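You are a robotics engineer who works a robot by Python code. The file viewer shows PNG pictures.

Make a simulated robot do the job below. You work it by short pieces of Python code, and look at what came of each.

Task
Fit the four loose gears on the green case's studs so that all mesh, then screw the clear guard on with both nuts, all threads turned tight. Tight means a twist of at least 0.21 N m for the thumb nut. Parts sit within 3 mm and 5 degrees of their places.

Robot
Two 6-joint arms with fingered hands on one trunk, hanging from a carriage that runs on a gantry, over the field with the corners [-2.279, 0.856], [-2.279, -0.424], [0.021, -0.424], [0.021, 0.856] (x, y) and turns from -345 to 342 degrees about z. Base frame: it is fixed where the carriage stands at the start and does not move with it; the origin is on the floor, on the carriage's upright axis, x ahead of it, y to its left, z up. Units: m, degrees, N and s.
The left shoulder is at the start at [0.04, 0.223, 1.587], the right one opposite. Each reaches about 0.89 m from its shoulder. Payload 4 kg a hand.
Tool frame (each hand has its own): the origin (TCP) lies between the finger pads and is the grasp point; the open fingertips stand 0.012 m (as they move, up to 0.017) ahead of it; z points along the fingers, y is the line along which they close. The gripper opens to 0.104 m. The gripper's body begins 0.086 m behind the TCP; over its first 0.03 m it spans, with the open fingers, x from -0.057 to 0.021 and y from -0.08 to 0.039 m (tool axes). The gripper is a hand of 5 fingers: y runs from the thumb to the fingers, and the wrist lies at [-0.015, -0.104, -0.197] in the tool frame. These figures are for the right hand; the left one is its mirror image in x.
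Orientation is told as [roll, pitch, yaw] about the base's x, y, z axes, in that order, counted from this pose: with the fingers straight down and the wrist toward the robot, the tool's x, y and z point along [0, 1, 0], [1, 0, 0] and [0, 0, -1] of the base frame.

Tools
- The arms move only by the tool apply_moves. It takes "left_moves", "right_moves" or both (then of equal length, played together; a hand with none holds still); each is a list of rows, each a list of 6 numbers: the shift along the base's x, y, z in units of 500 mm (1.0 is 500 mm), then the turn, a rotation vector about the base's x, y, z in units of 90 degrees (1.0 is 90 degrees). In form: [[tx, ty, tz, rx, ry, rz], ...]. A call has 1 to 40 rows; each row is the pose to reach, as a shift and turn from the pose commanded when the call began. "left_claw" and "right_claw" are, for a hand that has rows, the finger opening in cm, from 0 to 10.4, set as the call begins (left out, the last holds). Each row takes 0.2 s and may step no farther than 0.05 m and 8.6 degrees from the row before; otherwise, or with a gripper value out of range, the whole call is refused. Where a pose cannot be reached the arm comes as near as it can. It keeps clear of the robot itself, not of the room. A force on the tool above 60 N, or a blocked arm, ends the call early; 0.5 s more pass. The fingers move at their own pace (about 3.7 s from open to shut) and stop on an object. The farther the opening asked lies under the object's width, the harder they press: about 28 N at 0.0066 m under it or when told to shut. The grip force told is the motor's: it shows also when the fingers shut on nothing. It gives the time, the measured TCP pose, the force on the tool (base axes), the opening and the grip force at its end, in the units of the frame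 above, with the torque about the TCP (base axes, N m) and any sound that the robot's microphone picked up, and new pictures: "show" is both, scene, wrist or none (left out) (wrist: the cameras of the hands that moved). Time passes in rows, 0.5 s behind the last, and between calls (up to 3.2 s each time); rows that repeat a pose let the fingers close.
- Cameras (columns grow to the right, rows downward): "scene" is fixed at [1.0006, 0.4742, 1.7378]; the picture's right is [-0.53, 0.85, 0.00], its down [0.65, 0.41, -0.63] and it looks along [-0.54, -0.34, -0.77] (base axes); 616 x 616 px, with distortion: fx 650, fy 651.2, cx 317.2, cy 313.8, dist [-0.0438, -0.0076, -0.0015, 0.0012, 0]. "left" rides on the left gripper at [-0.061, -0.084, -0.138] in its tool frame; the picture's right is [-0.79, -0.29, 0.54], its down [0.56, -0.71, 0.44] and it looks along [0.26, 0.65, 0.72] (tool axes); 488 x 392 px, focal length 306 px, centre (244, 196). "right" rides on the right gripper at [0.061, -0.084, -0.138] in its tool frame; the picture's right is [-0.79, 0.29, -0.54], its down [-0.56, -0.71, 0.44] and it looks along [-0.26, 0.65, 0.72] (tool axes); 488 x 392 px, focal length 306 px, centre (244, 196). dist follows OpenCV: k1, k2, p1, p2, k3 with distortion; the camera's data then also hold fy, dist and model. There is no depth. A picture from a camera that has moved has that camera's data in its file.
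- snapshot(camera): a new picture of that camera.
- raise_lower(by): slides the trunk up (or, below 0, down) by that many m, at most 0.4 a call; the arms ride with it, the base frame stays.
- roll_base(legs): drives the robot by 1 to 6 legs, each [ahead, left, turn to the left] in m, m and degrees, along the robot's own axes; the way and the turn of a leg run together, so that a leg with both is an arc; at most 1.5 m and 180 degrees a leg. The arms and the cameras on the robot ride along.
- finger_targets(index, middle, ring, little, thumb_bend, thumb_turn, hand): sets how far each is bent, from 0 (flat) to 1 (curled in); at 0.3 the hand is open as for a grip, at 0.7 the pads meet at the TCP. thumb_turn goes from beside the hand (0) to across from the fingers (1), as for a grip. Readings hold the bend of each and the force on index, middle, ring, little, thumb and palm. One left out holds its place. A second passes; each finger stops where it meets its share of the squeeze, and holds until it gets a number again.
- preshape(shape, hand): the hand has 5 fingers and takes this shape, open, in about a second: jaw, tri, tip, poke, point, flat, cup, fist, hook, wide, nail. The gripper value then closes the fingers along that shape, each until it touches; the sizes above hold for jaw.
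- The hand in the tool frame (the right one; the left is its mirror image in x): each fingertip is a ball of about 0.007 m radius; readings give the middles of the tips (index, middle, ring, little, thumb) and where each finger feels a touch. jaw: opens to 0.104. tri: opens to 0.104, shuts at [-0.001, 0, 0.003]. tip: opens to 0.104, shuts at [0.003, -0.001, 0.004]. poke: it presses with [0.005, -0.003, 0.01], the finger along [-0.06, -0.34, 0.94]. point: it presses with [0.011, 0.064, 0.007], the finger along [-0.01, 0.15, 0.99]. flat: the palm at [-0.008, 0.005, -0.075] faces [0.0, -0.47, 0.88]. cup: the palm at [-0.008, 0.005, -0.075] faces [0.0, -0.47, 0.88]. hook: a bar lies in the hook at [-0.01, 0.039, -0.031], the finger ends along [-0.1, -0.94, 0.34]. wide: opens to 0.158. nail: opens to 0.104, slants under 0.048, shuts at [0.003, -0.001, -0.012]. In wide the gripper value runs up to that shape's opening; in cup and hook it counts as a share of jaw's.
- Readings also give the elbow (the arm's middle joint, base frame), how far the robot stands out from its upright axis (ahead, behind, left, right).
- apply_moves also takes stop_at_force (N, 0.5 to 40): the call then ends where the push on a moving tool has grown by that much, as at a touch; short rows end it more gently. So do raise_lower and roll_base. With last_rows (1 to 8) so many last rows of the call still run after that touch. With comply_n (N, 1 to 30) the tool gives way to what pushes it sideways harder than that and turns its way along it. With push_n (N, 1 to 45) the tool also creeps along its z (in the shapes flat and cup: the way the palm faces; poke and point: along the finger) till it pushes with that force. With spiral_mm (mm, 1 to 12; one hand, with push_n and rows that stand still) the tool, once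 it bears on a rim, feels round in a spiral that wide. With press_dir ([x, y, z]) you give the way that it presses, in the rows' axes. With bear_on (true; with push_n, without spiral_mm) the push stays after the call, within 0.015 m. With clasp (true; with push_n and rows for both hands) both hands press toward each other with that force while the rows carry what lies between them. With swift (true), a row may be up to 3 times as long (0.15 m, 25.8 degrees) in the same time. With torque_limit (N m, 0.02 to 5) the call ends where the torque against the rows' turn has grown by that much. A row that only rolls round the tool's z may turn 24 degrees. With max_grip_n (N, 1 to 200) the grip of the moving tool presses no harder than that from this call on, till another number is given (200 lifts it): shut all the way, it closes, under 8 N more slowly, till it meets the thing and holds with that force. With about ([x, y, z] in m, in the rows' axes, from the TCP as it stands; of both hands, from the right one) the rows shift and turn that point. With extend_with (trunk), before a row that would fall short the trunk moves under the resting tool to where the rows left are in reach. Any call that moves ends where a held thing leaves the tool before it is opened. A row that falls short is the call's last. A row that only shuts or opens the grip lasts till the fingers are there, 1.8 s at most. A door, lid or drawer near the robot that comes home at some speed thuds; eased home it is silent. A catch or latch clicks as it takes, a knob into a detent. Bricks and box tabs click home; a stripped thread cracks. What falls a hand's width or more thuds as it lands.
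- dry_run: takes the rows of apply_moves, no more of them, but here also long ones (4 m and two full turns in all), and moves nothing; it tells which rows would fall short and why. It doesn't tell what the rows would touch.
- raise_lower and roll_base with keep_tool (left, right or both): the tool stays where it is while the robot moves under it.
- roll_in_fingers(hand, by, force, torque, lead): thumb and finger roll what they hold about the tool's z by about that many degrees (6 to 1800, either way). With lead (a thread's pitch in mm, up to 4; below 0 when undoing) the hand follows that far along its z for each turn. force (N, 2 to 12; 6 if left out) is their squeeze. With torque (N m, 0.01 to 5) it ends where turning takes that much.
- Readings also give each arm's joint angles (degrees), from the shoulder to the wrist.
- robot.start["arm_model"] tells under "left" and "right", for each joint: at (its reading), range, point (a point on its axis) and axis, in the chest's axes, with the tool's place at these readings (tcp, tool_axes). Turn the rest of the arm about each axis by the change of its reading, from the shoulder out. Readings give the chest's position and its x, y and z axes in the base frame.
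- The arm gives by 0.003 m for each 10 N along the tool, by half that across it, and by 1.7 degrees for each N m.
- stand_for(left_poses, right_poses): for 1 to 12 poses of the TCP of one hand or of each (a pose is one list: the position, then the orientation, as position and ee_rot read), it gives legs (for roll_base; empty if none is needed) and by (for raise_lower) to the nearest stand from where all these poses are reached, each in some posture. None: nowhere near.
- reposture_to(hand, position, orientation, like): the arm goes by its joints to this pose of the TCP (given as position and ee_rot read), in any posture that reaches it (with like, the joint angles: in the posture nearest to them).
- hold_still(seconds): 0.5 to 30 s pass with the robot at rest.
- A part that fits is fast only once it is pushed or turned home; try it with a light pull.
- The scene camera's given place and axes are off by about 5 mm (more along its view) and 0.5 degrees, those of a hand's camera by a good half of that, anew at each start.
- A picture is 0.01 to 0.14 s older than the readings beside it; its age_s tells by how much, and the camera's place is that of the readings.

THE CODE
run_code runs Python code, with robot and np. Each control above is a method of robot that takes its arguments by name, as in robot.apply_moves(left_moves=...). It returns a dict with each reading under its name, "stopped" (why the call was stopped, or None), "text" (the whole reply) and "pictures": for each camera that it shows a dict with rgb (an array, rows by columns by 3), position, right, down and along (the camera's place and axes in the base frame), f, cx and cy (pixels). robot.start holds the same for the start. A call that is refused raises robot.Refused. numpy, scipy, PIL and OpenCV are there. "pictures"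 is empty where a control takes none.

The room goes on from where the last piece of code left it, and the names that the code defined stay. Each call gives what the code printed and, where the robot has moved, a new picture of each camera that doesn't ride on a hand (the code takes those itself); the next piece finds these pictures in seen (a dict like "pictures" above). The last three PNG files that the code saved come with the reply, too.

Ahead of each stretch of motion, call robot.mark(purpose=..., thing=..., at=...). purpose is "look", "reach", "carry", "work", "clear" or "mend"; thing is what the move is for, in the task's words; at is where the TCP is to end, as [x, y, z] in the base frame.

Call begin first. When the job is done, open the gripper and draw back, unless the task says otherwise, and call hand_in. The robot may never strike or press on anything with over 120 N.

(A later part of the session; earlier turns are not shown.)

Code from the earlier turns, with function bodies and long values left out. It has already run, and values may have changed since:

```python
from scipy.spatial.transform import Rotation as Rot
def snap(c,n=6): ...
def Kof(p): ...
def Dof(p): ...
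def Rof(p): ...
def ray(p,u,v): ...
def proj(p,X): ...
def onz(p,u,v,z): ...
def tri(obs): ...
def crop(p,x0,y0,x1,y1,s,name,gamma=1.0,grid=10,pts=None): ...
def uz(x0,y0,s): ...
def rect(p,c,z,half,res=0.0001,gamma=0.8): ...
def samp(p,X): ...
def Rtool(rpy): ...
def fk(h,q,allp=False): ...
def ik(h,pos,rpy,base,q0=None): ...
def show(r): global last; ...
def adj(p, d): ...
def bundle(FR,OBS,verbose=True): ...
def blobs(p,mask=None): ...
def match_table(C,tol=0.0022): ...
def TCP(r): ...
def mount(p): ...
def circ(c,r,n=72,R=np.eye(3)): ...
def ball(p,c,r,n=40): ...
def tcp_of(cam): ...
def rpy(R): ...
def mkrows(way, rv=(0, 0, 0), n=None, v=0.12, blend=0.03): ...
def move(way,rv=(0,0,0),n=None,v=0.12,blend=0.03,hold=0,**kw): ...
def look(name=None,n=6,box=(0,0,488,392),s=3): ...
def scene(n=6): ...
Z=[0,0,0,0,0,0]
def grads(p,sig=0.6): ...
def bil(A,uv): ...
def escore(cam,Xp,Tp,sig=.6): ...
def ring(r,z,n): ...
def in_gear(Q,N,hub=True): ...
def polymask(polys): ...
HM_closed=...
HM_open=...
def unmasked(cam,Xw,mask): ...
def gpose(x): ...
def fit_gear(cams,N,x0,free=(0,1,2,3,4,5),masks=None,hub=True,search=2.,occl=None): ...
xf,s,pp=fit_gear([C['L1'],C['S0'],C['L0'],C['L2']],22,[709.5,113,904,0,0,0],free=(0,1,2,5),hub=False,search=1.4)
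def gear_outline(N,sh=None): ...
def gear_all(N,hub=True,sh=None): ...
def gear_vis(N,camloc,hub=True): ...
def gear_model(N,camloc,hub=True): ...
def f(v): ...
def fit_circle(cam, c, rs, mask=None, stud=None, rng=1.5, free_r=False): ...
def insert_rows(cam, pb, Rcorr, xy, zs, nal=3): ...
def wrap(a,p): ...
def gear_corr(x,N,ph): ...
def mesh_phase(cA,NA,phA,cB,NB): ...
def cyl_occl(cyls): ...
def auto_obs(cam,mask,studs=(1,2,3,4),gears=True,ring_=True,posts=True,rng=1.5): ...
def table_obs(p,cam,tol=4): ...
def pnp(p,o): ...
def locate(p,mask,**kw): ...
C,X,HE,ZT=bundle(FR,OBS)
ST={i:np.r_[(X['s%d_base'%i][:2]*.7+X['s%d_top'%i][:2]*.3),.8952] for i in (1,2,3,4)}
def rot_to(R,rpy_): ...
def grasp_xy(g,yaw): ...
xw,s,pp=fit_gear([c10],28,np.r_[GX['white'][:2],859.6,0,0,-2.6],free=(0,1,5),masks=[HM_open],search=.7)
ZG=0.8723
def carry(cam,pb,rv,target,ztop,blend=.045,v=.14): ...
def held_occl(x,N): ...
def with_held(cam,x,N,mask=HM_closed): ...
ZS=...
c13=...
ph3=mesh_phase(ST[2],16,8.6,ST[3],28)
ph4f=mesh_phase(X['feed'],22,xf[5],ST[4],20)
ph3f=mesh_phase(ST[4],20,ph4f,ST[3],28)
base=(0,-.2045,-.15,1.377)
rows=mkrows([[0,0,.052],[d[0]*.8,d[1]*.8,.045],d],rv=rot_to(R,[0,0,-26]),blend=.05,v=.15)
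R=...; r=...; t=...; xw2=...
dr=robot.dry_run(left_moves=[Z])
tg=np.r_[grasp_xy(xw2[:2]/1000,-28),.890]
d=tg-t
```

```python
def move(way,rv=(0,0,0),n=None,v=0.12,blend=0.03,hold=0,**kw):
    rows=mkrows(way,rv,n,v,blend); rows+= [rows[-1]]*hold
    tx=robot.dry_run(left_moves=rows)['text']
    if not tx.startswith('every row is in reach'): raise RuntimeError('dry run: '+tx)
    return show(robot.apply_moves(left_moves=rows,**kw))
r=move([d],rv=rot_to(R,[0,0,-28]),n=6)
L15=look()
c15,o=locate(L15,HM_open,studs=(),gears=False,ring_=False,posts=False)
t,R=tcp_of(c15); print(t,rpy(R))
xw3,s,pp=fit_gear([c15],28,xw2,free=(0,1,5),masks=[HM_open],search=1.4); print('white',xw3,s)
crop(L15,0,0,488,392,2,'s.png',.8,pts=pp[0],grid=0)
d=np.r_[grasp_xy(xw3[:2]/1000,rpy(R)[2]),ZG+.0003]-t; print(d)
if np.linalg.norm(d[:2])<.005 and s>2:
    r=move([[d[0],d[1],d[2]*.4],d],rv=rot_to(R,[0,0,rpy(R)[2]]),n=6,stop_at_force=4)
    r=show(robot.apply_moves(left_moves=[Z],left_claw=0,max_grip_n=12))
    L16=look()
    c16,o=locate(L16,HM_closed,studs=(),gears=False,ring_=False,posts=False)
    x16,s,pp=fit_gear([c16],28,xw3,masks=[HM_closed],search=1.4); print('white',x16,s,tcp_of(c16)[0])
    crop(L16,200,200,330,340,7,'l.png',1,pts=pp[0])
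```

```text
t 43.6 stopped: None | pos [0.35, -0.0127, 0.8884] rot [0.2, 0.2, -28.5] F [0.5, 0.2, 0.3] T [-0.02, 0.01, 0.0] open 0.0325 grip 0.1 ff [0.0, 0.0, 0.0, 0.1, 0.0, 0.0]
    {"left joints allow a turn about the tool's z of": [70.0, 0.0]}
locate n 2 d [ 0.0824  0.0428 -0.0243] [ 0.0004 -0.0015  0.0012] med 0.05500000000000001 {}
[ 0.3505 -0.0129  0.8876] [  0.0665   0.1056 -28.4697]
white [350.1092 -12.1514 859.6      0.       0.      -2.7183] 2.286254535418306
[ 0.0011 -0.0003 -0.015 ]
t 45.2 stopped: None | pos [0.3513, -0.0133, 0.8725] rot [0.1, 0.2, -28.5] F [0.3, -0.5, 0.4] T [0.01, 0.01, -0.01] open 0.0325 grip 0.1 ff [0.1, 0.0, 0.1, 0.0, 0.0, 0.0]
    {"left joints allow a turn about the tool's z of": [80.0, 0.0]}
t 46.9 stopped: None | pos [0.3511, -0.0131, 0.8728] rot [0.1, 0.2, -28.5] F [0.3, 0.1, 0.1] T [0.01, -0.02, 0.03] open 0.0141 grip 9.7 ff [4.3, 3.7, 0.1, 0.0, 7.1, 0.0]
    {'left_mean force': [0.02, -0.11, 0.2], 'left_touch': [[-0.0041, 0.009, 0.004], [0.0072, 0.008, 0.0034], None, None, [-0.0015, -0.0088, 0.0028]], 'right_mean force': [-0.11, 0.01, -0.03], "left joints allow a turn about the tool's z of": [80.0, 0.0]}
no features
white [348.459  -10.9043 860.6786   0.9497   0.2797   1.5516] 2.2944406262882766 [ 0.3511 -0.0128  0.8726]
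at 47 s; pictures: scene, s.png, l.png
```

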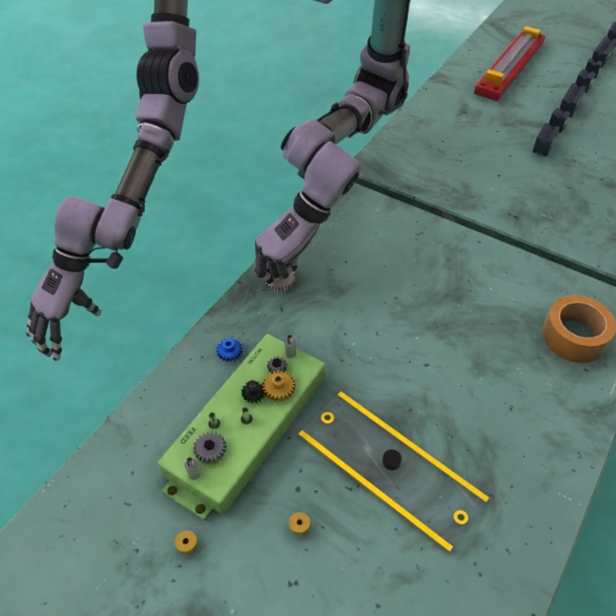

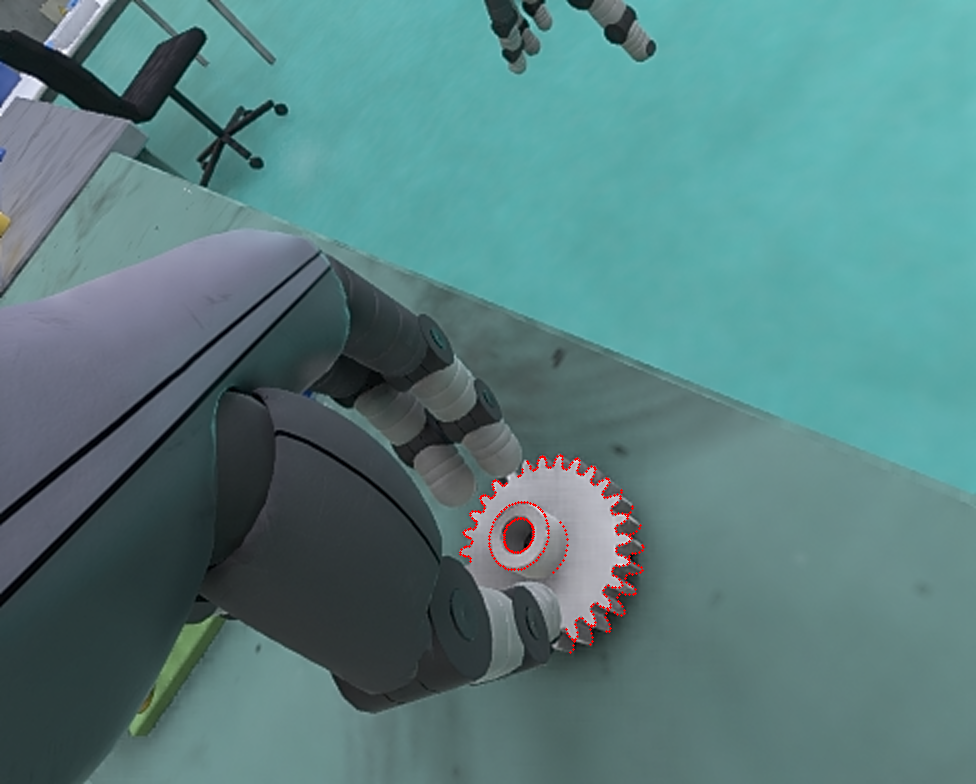

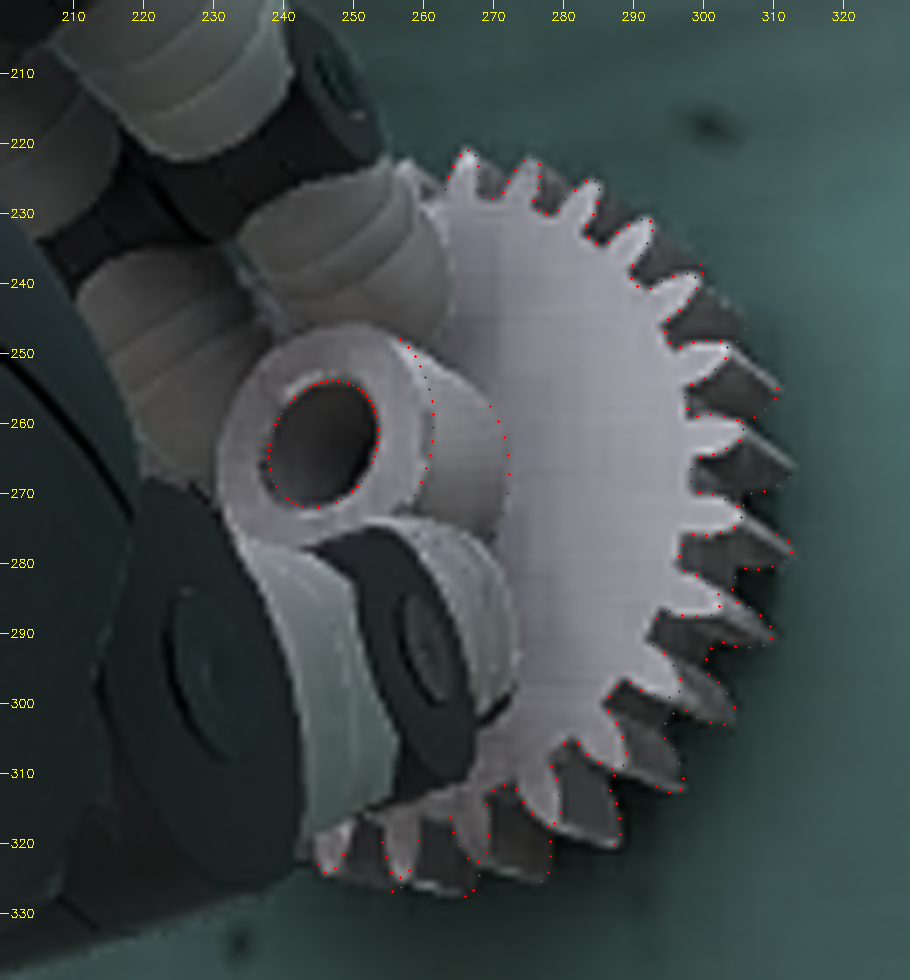

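```python
ph3=-1.3
pb,Rg=gpose(x16); rv=np.degrees(Rot.from_matrix(Rot.from_euler('z',ph3+2*360/28,degrees=True).as_matrix()@Rg.T).as_rotvec())
t,_=tcp_of(c16); Rm=Rot.from_rotvec(np.radians(rv)).as_matrix(); d=np.r_[ST[3][:2],.9265]-pb+(Rm-np.eye(3))@(t-pb); h=.948-pb[2]
robot.mark(purpose='carry',thing='white gear',at=[.642,.127,.917])
r=move([[.004,.004,.03],[d[0]*.3,d[1]*.35,h],[d[0],d[1],h],d],rv=rv,blend=.045,v=.15)
L17=look('l.png')
c17,o=locate(L17,HM_closed,studs=(4,))
x17,s,pp=fit_gear([c17],28,np.r_[ST[3][:2]*1000,936,0,0,ph3],masks=[HM_closed],search=2); print('white',x17,s,gpose(x17)[0],ST[3],tcp_of(c17)[0])
m=with_held(c17,x17,28)
y,s,pg=fit_gear([c17],16,np.r_[ST[2][:2]*1000,905.3,0,0,7.],free=(0,1,5),masks=[m],search=0); print('black',y,s,ST[2])
yf,s,pf=fit_gear([c17],22,xf,free=(0,1,5),masks=[m],search=0,hub=False); print('feed',yf,s)
crop(L17,200,160,380,392,5,'s.png',.7,pts=np.vstack([pp[0],pg[0],pf[0]]))
```

```text
t 50.3 stopped: None | pos [0.6435, 0.1283, 0.9491] rot [-0.5, -0.7, -5.6] F [-0.4, 0.0, 0.3] T [0.0, -0.02, -0.01] open 0.0132 grip 11.6 ff [5.8, 5.2, 0.0, 0.0, 10.1, 0.1]
    {'left_touch': [[-0.0048, 0.0081, 0.0042], [0.0069, 0.0084, 0.0029], None, None, [-0.0015, -0.0093, 0.0034]], "left joints allow a turn about the tool's z of": [60.0, -110.0]}
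locate n 28 d [-0.064   0.0144  0.0039] [-0.0002 -0.0004  0.0004] med 0.08 {'s4_base': 0.16, 'postF_top': 1.78, 'feed': 0.06}
white [641.2293 128.3981 936.5707   1.6098  -0.7061  -1.2488] 2.1963305907010304 [0.6414 0.1287 0.9266] [0.64   0.127  0.8952] [0.6441 0.1276 0.9487]
black [599.074  110.33   905.3      0.       0.       5.3897] 1.4447081437409632 [0.5991 0.1105 0.8952]
feed [709.1646 112.5409 905.3846   0.       0.      -3.6605] 1.6623750700519089
at 50 s; pictures: scene, l.png, s.png
```

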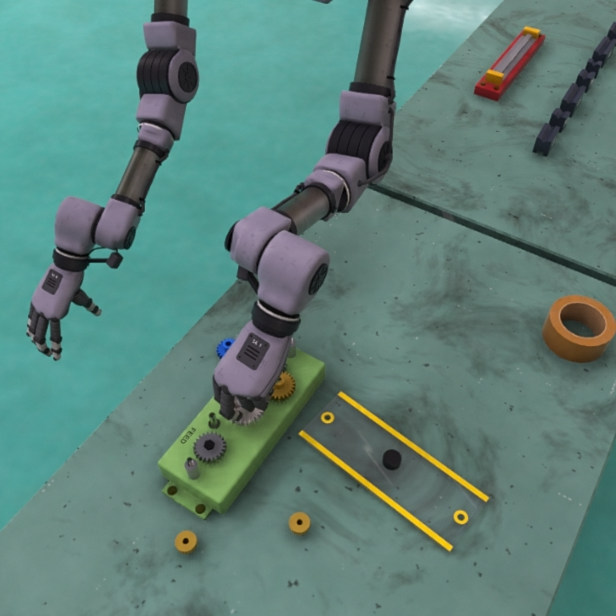

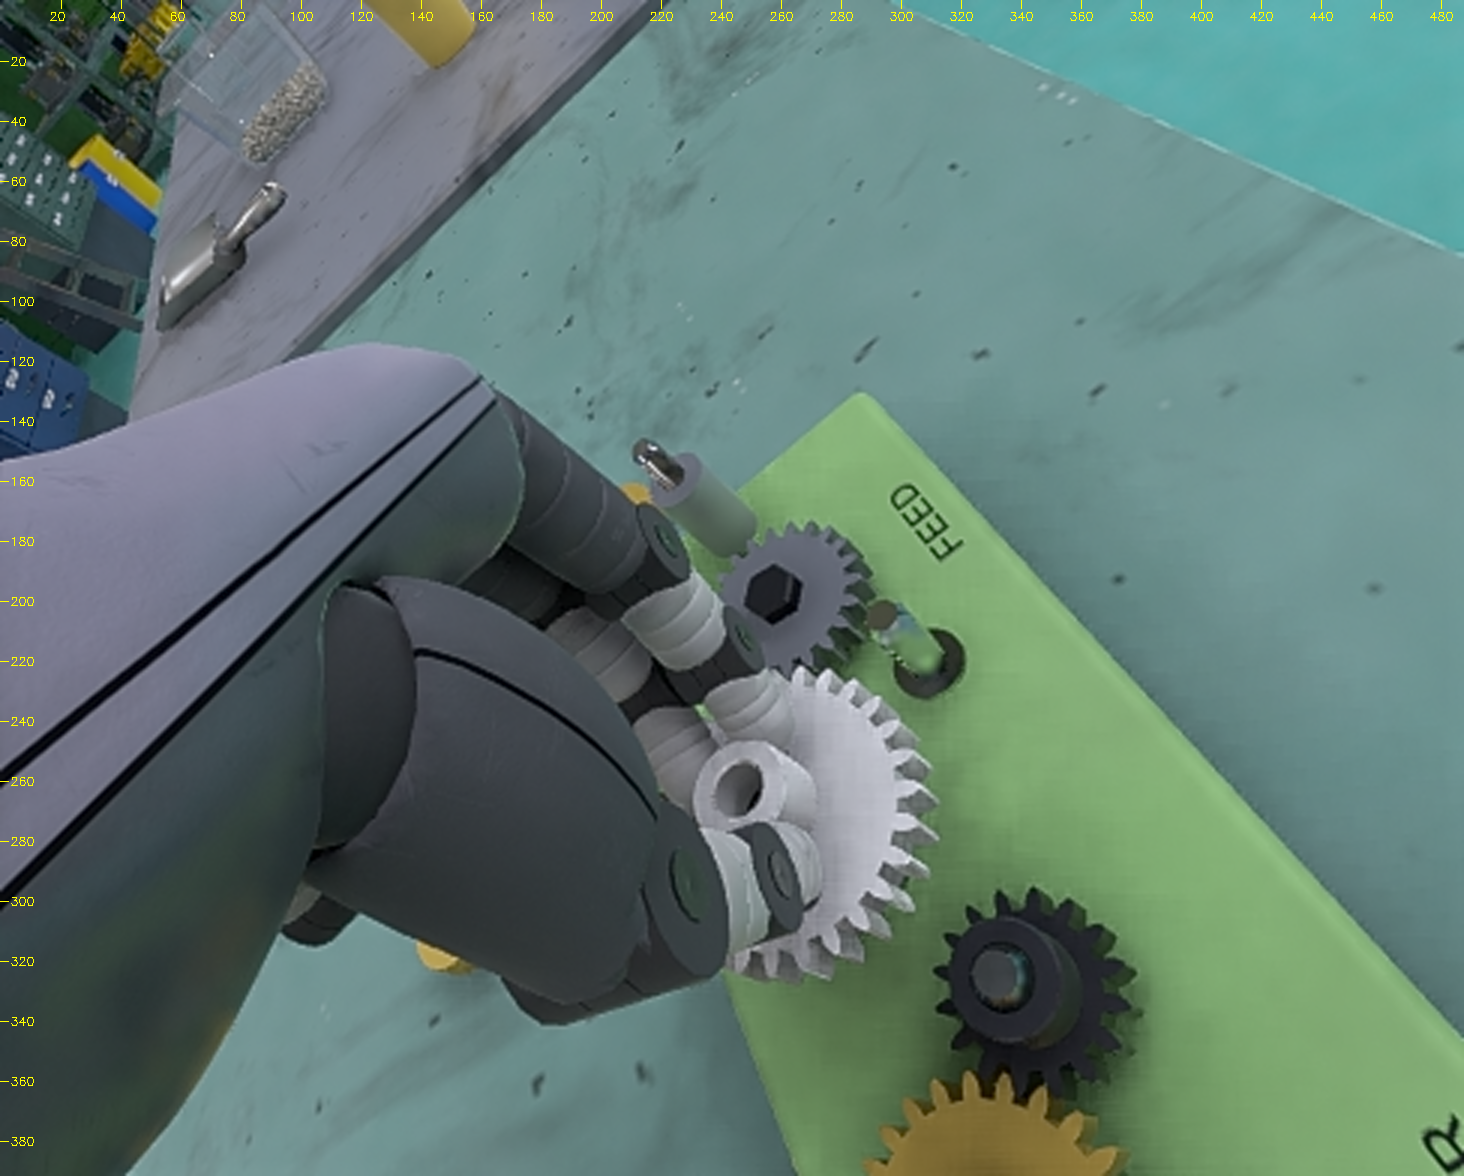

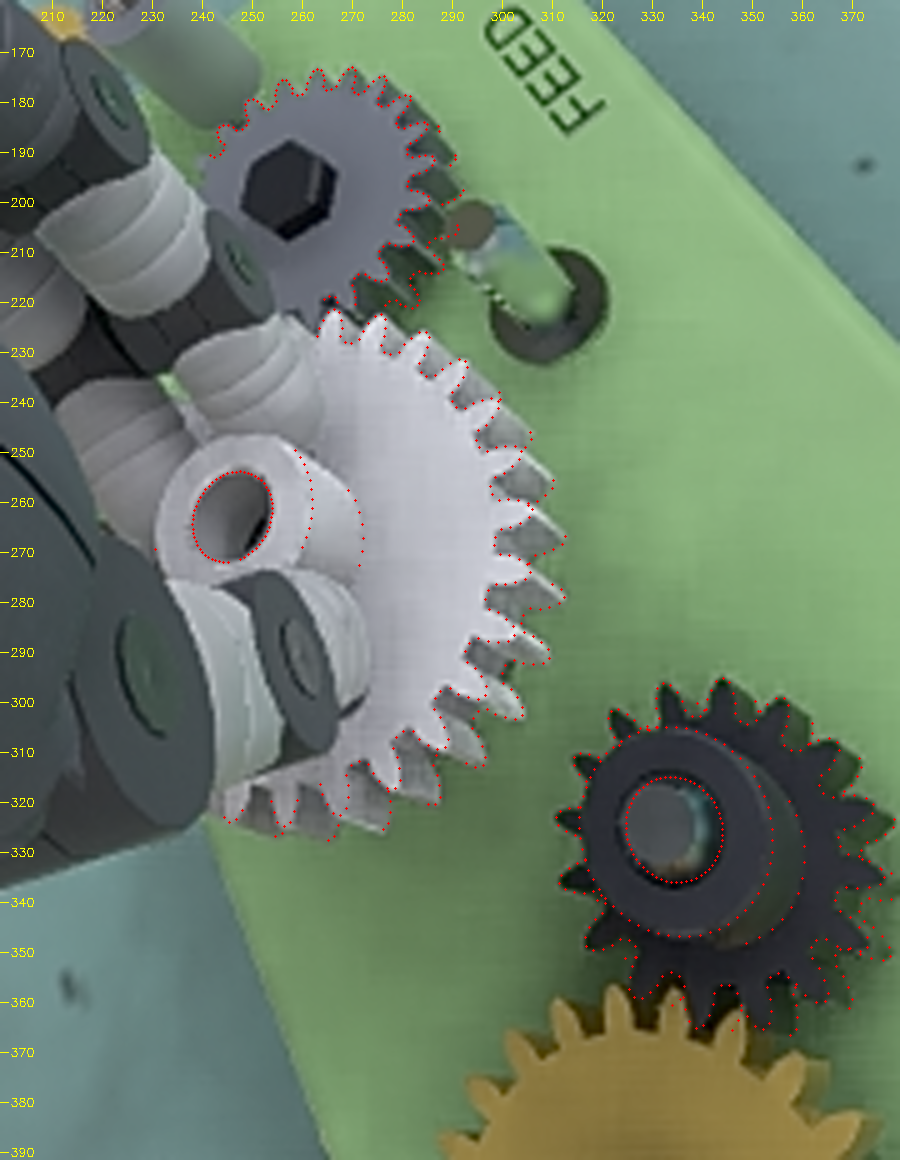

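```python
xf[5]=yf[5]
ph3=mesh_phase(ST[2],16,y[5],ST[3],28); print(ph3)
pb,rv=gear_corr(x17,28,ph3); pb=pb+[.00025,.00015,-.0004]
r=show(robot.apply_moves(left_moves=insert_rows(c17,pb,rv,ST[3][:2],[.9252]+ZS,nal=2),stop_at_force=6))
L18=look('l.png')
c18,o=locate(L18,HM_closed,studs=(4,),posts=False)
x18,s,pp=fit_gear([c18],28,np.r_[ST[3][:2]*1000,tcp_of(c18)[0][2]*1000-12.3,0,0,ph3],masks=[HM_closed],search=1.4); print('white',x18,s,gpose(x18)[0],tcp_of(c18)[0])
```

```text
-0.676741836963215
t 54.9 stopped: None | pos [0.6429, 0.1265, 0.9178] rot [-2.0, -0.1, -5.1] F [0.2, 0.2, -0.7] T [-0.02, 0.02, 0.0] open 0.0127 grip 12.2 ff [6.3, 5.1, 0.1, 0.0, 10.4, 0.0]
    {'left_touch': [[-0.0036, 0.009, 0.0044], [0.0061, 0.0098, 0.0039], None, None, [-0.0002, -0.0085, 0.0029]], "left joints allow a turn about the tool's z of": [50.0, -100.0]}
locate n 25 d [0.0208 0.0189 0.018 ] [-0.0002 -0.      0.0006] med 0.07 {'s4_base': 0.35}
white [639.7837 126.9982 906.0389  -0.066    0.4538  -0.4753] 2.037054334462784 [0.6397 0.127  0.896 ] [0.6429 0.1265 0.9183]
at 55 s; pictures: scene, l.png
```

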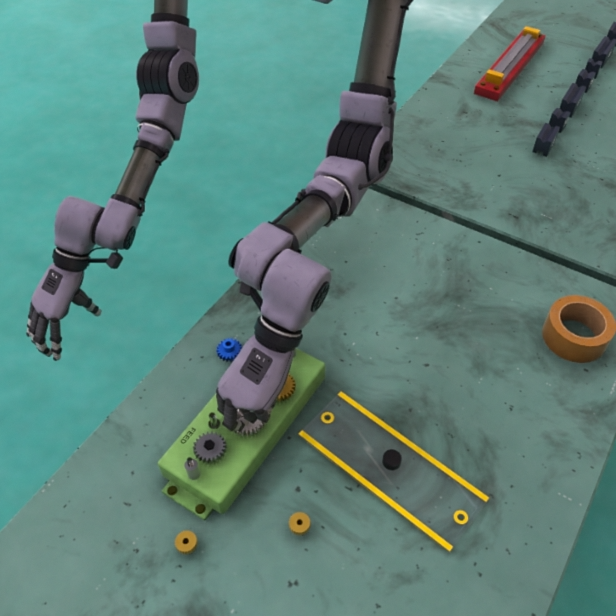

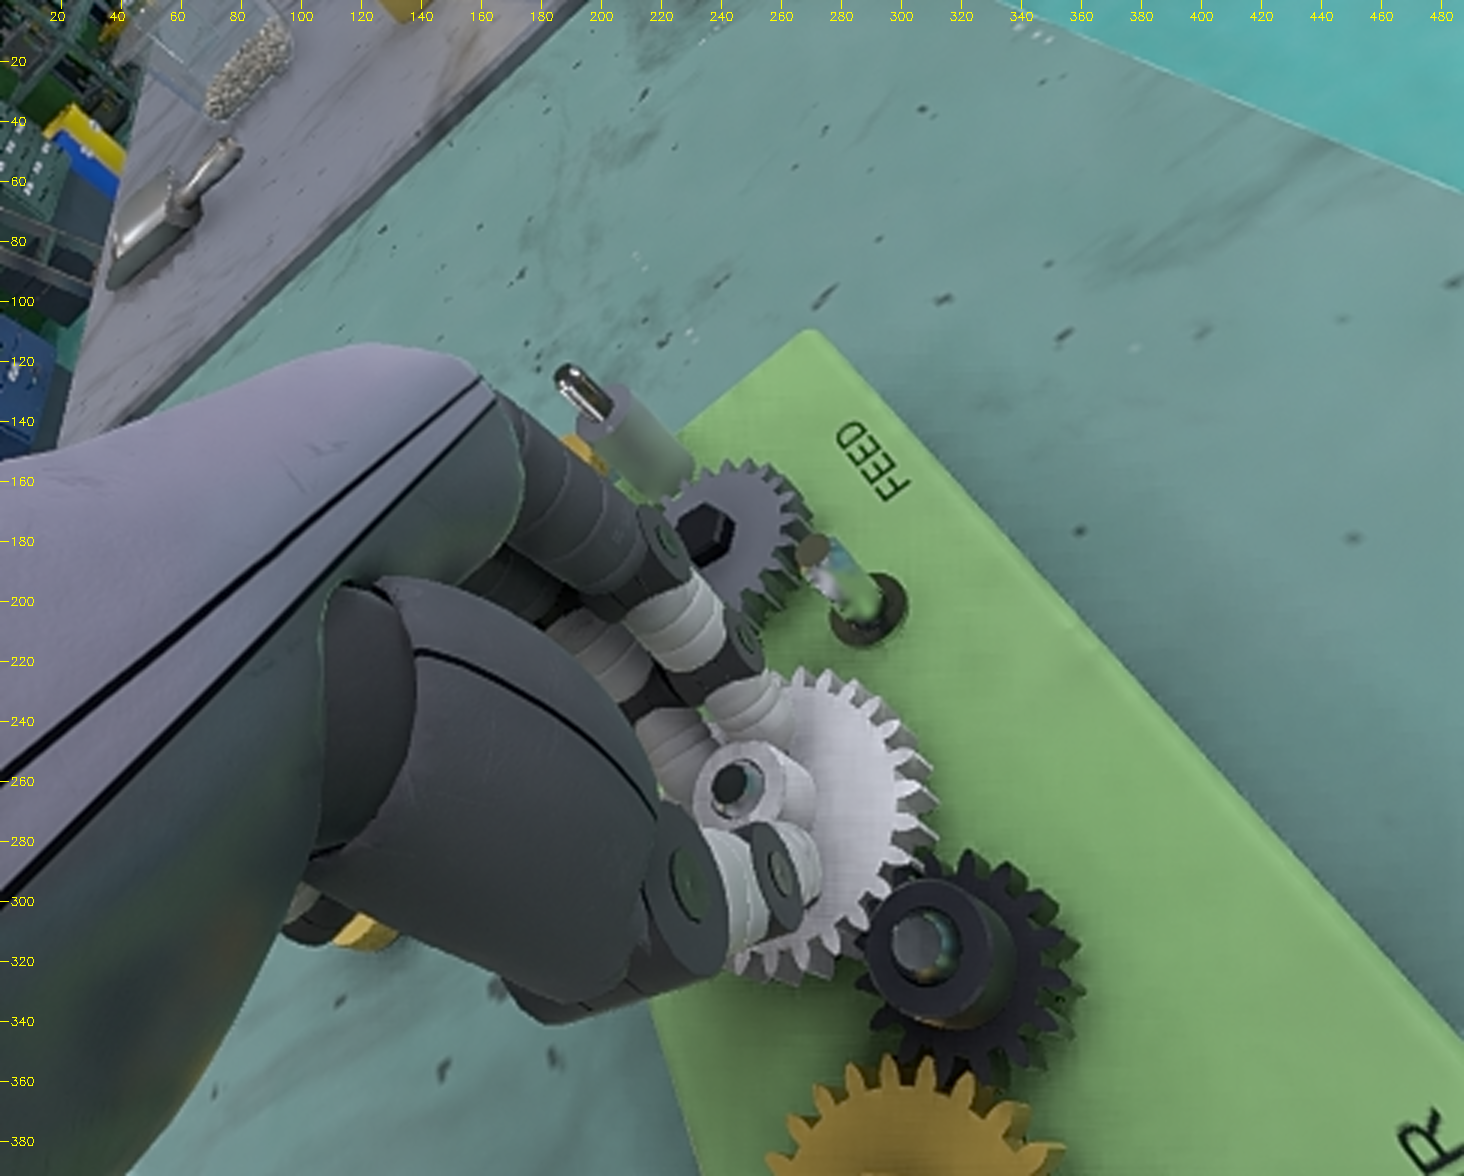

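```python
for (u,v),yy in (((348,349.5),.2006),((362.5,346),.2206)):
    o_,d_=ray(C['S0'],u,v); print('knuckle rel',o_+d_*(yy-o_[1])/d_[1]-[.4412,.1706,.8934])
t,R=tcp_of(c18)
robot.mark(purpose='clear',thing='white gear',at=[float(t[0]),float(t[1]),float(t[2])])
r=show(robot.apply_moves(left_moves=[Z],left_claw=2.3))
tg=np.r_[grasp_xy(X['blue_bore'],-15),.890]; d=tg-t
robot.mark(purpose='reach',thing='blue gear',at=[float(tg[0]),float(tg[1]),.872])
if r['left_opening']>.019:
    r=move([[0,0,.04],[d[0],d[1],.03],d],rv=rot_to(R,[0,0,-15]),blend=.03,v=.14,left_claw=3.2)
    L19=look()
    c19,o=locate(L19,HM_open,studs=(),gears=False,ring_=False,posts=False)
    t,R=tcp_of(c19); print(t,rpy(R))
    xu,s,pp=fit_gear([c19],20,np.r_[X['blue_bore'][:2]*1000,859.6,0,0,5.4],free=(0,1,5),masks=[HM_open],search=1.4); print('blue',xu,s)
    print(fit_gear([c19],20,xu,masks=[HM_open],search=None)[:2])
    crop(L19,0,0,488,392,2,'l.png',.8,pts=pp[0],grid=0)
    Sx=scene()
    for i,N,p_ in ((1,24,7.2),(2,16,5.6),(3,28,-.5)): print(fit_gear([Sx],N,np.r_[ST[i][:2]*1000,905.3,0,0,p_],free=(2,5),search=0)[:2])
```

```text
knuckle rel [0.0245 0.03   0.027 ]
knuckle rel [0.0151 0.05   0.0398]
t 56.4 stopped: None | pos [0.6417, 0.1266, 0.9182] rot [-2.0, -0.1, -5.1] F [-0.1, -0.3, 1.7] T [-0.01, -0.01, -0.01] open 0.0253 grip 6.2 ff [0.8, 0.1, 0.0, 0.0, 0.6, 0.0]
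    {'left_mean force': [0.3, 0.13, 1.22], 'left_touch': [[-0.0047, 0.0199, 0.0119], None, None, None, [-0.0008, -0.0245, 0.0115]], 'right_mean force': [-0.13, -0.04, 0.03], "left joints allow a turn about the tool's z of": [50.0, -100.0]}
t 59.1 stopped: None | pos [0.5298, 0.0051, 0.8889] rot [-0.5, -0.1, -14.6] F [0.1, -0.2, 0.2] T [0.04, 0.01, 0.03] open 0.0317 grip 0.2 ff [0.1, 0.0, 0.0, 0.0, 0.1, 0.0]
    {"left joints allow a turn about the tool's z of": [140.0, -20.0]}
locate n 14 d [ 0.0239 -0.0508 -0.0381] [ 0.0005 -0.0005  0.0003] med 0.065 {}
[0.531  0.0056 0.8893] [ -0.5925   0.0176 -14.5853]
blue [530.0545   7.2987 859.6      0.       0.       5.4235] 1.7123702853817255
(array([530.1408,   7.3359, 859.4549,   0.0609,   0.0067,   5.4332]), np.float64(1.7127331143231184))
(array([568.9666, 137.3923, 905.3845,   0.    ,   0.    ,   6.8537]), np.float64(1.4753478757166016))
(array([599.0685, 110.4865, 905.4739,   0.    ,   0.    ,   5.5905]), np.float64(1.3844873862754887))
(array([639.9756, 127.0006, 905.357 ,   0.    ,   0.    ,   1.3458]), np.float64(1.9644676779641683))
at 59 s; pictures: scene, l.png
```

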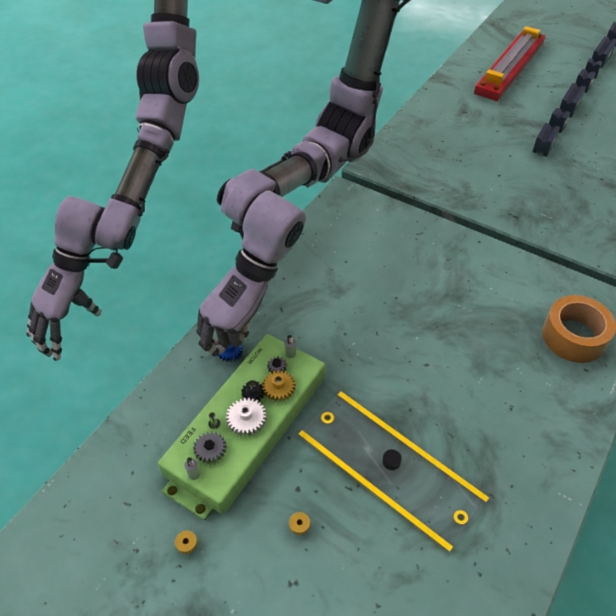

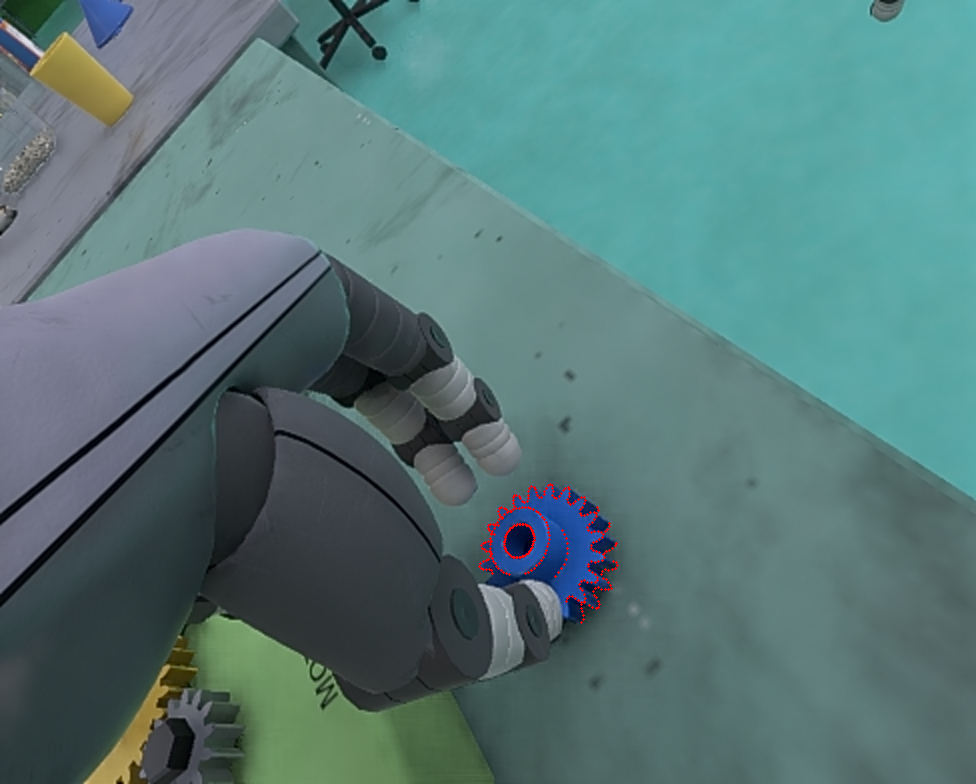

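```python
GRIPOFF=np.array([.0001,-.0022,0])
d=np.r_[grasp_xy(xu[:2]/1000,rpy(R)[2]),ZG+.0002]-t; print(d)
r=move([[d[0],d[1],d[2]*.4],d],rv=rot_to(R,[0,0,rpy(R)[2]]),n=6,stop_at_force=4)
assert r['stopped'] is None
r=show(robot.apply_moves(left_moves=[Z],left_claw=0,max_grip_n=12))
L20=look()
c20,o=locate(L20,HM_closed,studs=(),gears=False,ring_=False,posts=False)
x20,s,pp=fit_gear([c20],20,xu,masks=[HM_closed],search=1.4); print('blue',x20,s,tcp_of(c20)[0])
crop(L20,200,200,330,340,5,'s2.png',.8,pts=pp[0])
pw=mesh_phase(ST[3],28,1.35,ST[4],20); pf_=mesh_phase(X['feed'],22,xf[5],ST[4],20); ph4=(pw+pf_)/2; print(pw,pf_)
pb,rv=gear_corr(x20,20,ph4); print(rv)
assert .011<r['left_opening']<.02 and np.abs(rv[:2]).max()<5
robot.mark(purpose='carry',thing='blue gear',at=[.675,.091,.917])
r=carry(c20,pb,rv,np.r_[ST[4][:2],.926],.94,blend=.04)
L21=look('l.png')
c21,o=locate(L21,HM_closed,studs=(),posts=False,gears=False)
x21,s,pp=fit_gear([c21],20,np.r_[ST[4][:2]*1000,936,0,0,ph4],masks=[HM_closed],search=2); print('blue',x21,s,gpose(x21)[0],ST[4],tcp_of(c21)[0])
m=with_held(c21,x21,20)
y,s,pg=fit_gear([c21],28,np.r_[ST[3][:2]*1000,905.3,0,0,1.3],free=(0,1,5),masks=[m],search=0); print('white',y,s,ST[3])
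print(fit_circle(c21,X['s4_base'],[.009],m,stud=(.0055,.026)))
crop(L21,160,160,340,392,5,'s.png',.7,pts=np.vstack([pp[0],pg[0],proj(c21,circ(X['s4_base'],.009))]))
```

```text
[ 0.0012  0.0011 -0.0168]
t 60.7 stopped: None | pos [0.5321, 0.0084, 0.8704] rot [0.1, 0.0, -15.1] F [0.6, 0.4, -0.3] T [-0.02, 0.01, -0.02] open 0.0317 grip 0.0 ff [0.1, 0.0, 0.0, 0.1, 0.0, 0.1]
    {"left joints allow a turn about the tool's z of": [130.0, -20.0]}
t 62.4 stopped: None | pos [0.5323, 0.0087, 0.8724] rot [0.1, -0.1, -15.1] F [-0.6, 0.1, 1.7] T [-0.02, -0.03, 0.03] open 0.0182 grip 7.9 ff [4.8, 0.1, 0.1, 0.1, 4.4, 0.0]
    {'left_mean force': [-0.02, 0.08, 1.08], 'left_touch': [[-0.007, 0.011, 0.0073], None, None, None, [-0.0003, -0.0119, 0.0039]], 'right_mean force': [0.26, 0.0, 0.16], "left joints allow a turn about the tool's z of": [130.0, -20.0]}
locate n 14 d [0.0864 0.0584 0.031 ] [ 0.0009 -0.0014  0.001 ] med 0.08 {}
blue [527.7576   7.5581 860.6465   1.3804   0.8566   4.6794] 1.7345814462102251 [0.5326 0.0077 0.8724]
0.9499687682110505 3.7507389351037546
[-1.3976 -0.8285 -2.3289]
t 65.1 stopped: None | pos [0.6773, 0.0935, 0.9471] rot [-0.6, -1.3, -16.8] F [-0.3, -0.2, 0.2] T [0.03, 0.02, 0.0] open 0.0131 grip 8.5 ff [6.4, 1.0, 0.0, 0.0, 7.2, 0.0]
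    {'left_touch': [[-0.0048, 0.0091, 0.0045], [0.0069, 0.0068, 0.0015], None, None, [-0.0002, -0.0102, 0.0031]], "left joints allow a turn about the tool's z of": [40.0, -100.0]}
locate n 17 d [0.0191 0.0611 0.0787] [-0.0001 -0.0008 -0.0006] med 0.08 {}
blue [673.75    93.0151 935.6259   2.1786  -0.5615   1.6207] 1.7180369602170489 [0.6738 0.0934 0.9256] [0.6725 0.0914 0.8952] [0.6775 0.0926 0.9476]
white [639.9441 127.2841 905.3      0.       0.       1.4441] 1.8719006166480234 [0.64   0.127  0.8952]
None
at 65 s; pictures: scene, s2.png, l.png, s.png
```

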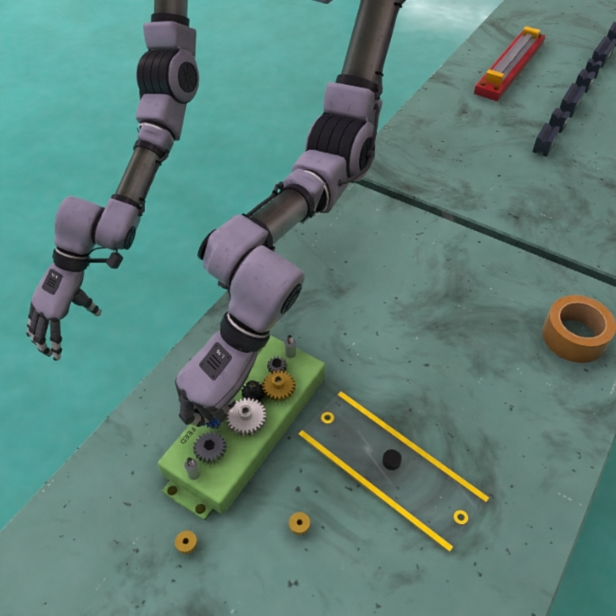

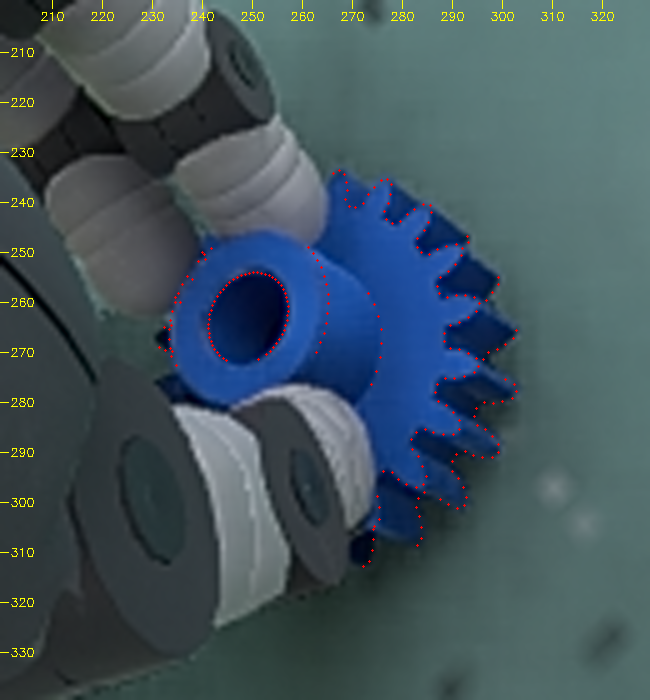

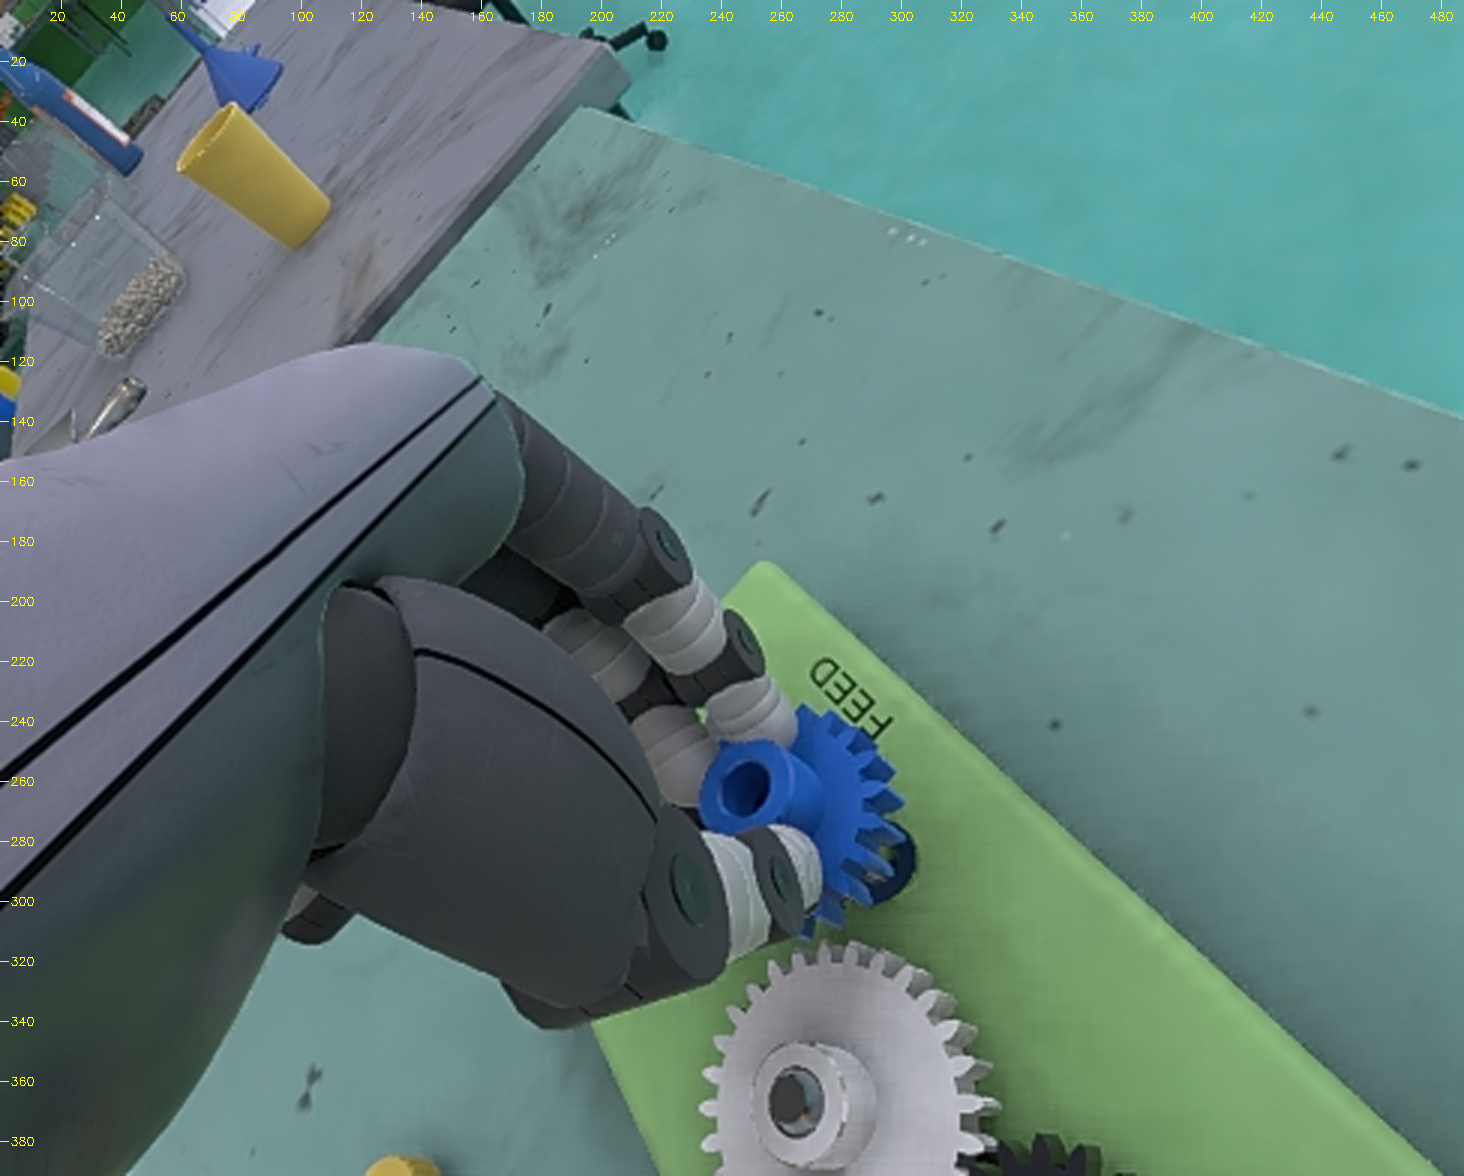

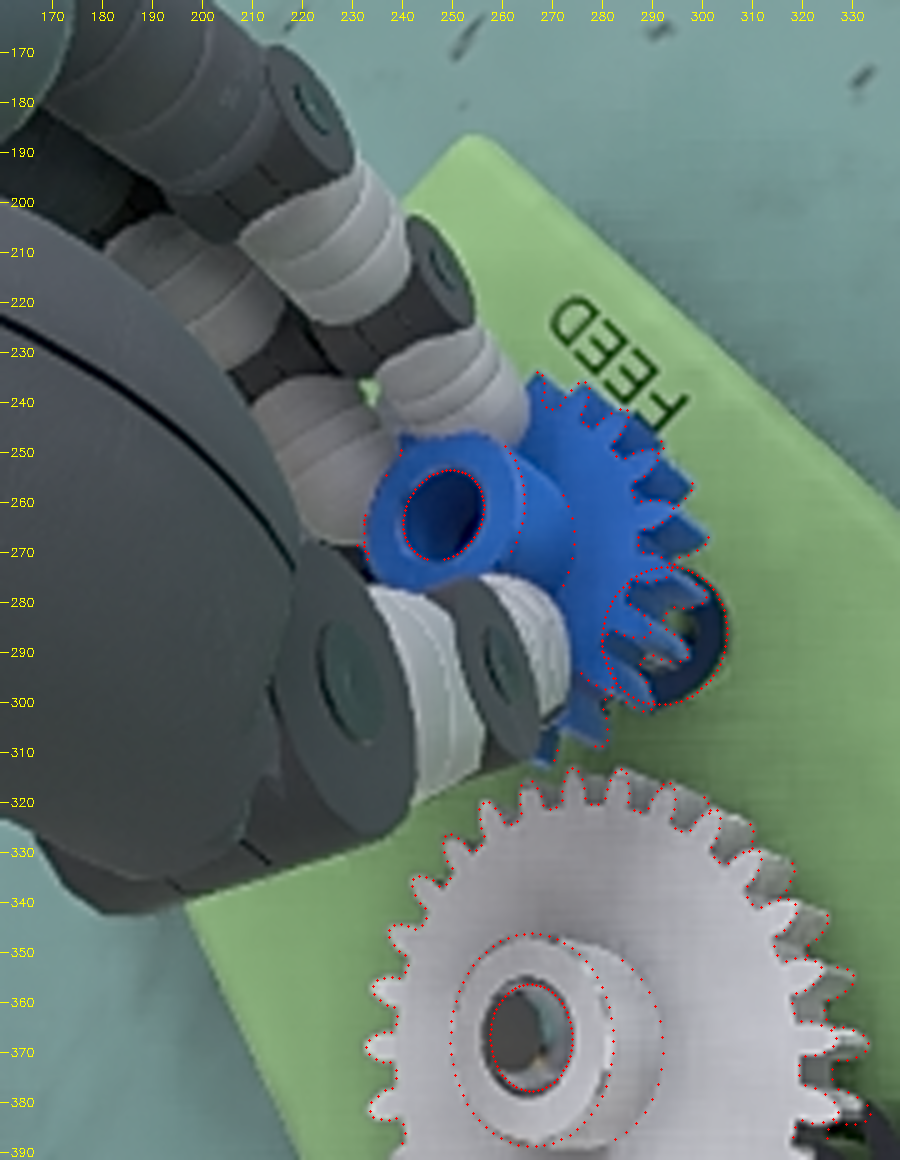

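```python
pb,rv=gear_corr(x21,20,2.3); pb=pb+[0,-.0001,0]
r=show(robot.apply_moves(left_moves=insert_rows(c21,pb,rv,ST[4][:2],[.925]+ZS,nal=2),stop_at_force=6))
L22=look('l.png')
c22,o=locate(L22,HM_closed,studs=(),posts=False,gears=False)
x22,s,pp=fit_gear([c22],20,np.r_[ST[4][:2]*1000,tcp_of(c22)[0][2]*1000-12,0,0,2.3],masks=[HM_closed],search=1.4); print('blue',x22,s,gpose(x22)[0],tcp_of(c22)[0])
```

```text
t 70.3 stopped: stopped in row 22 (left hand): the force on the tool changed by as much as was asked; the commanded pose now lies on the row's line, as far along as the tool got | pos [0.6766, 0.0918, 0.9189] rot [-2.9, -1.3, -16.5] F [-1.1, 0.5, 0.6] T [0.0, 0.05, 0.01] open 0.0133 grip 12.3 ff [7.8, 1.6, 0.1, 0.0, 11.0, 0.1]
    {'left_touch': [[-0.0047, 0.008, 0.0038], [0.0071, 0.0059, 0.0021], None, None, [-0.0001, -0.0118, 0.0035]], "left joints allow a turn about the tool's z of": [30.0, -90.0], 'stopped in row 22 (left hand)': "the force on the tool changed by as much as was asked; the commanded pose now lies on the row's line, as far along as the tool got"}
locate n 16 d [-0.0031  0.0369  0.0392] [-0.0006 -0.001   0.0011] med 0.065 {}
blue [672.2335  91.2271 906.3599   0.1903  -1.1798   1.9119] 1.48600779792247 [0.6724 0.0913 0.8964] [0.6764 0.0906 0.9182]
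at 70 s; pictures: scene, l.png
```

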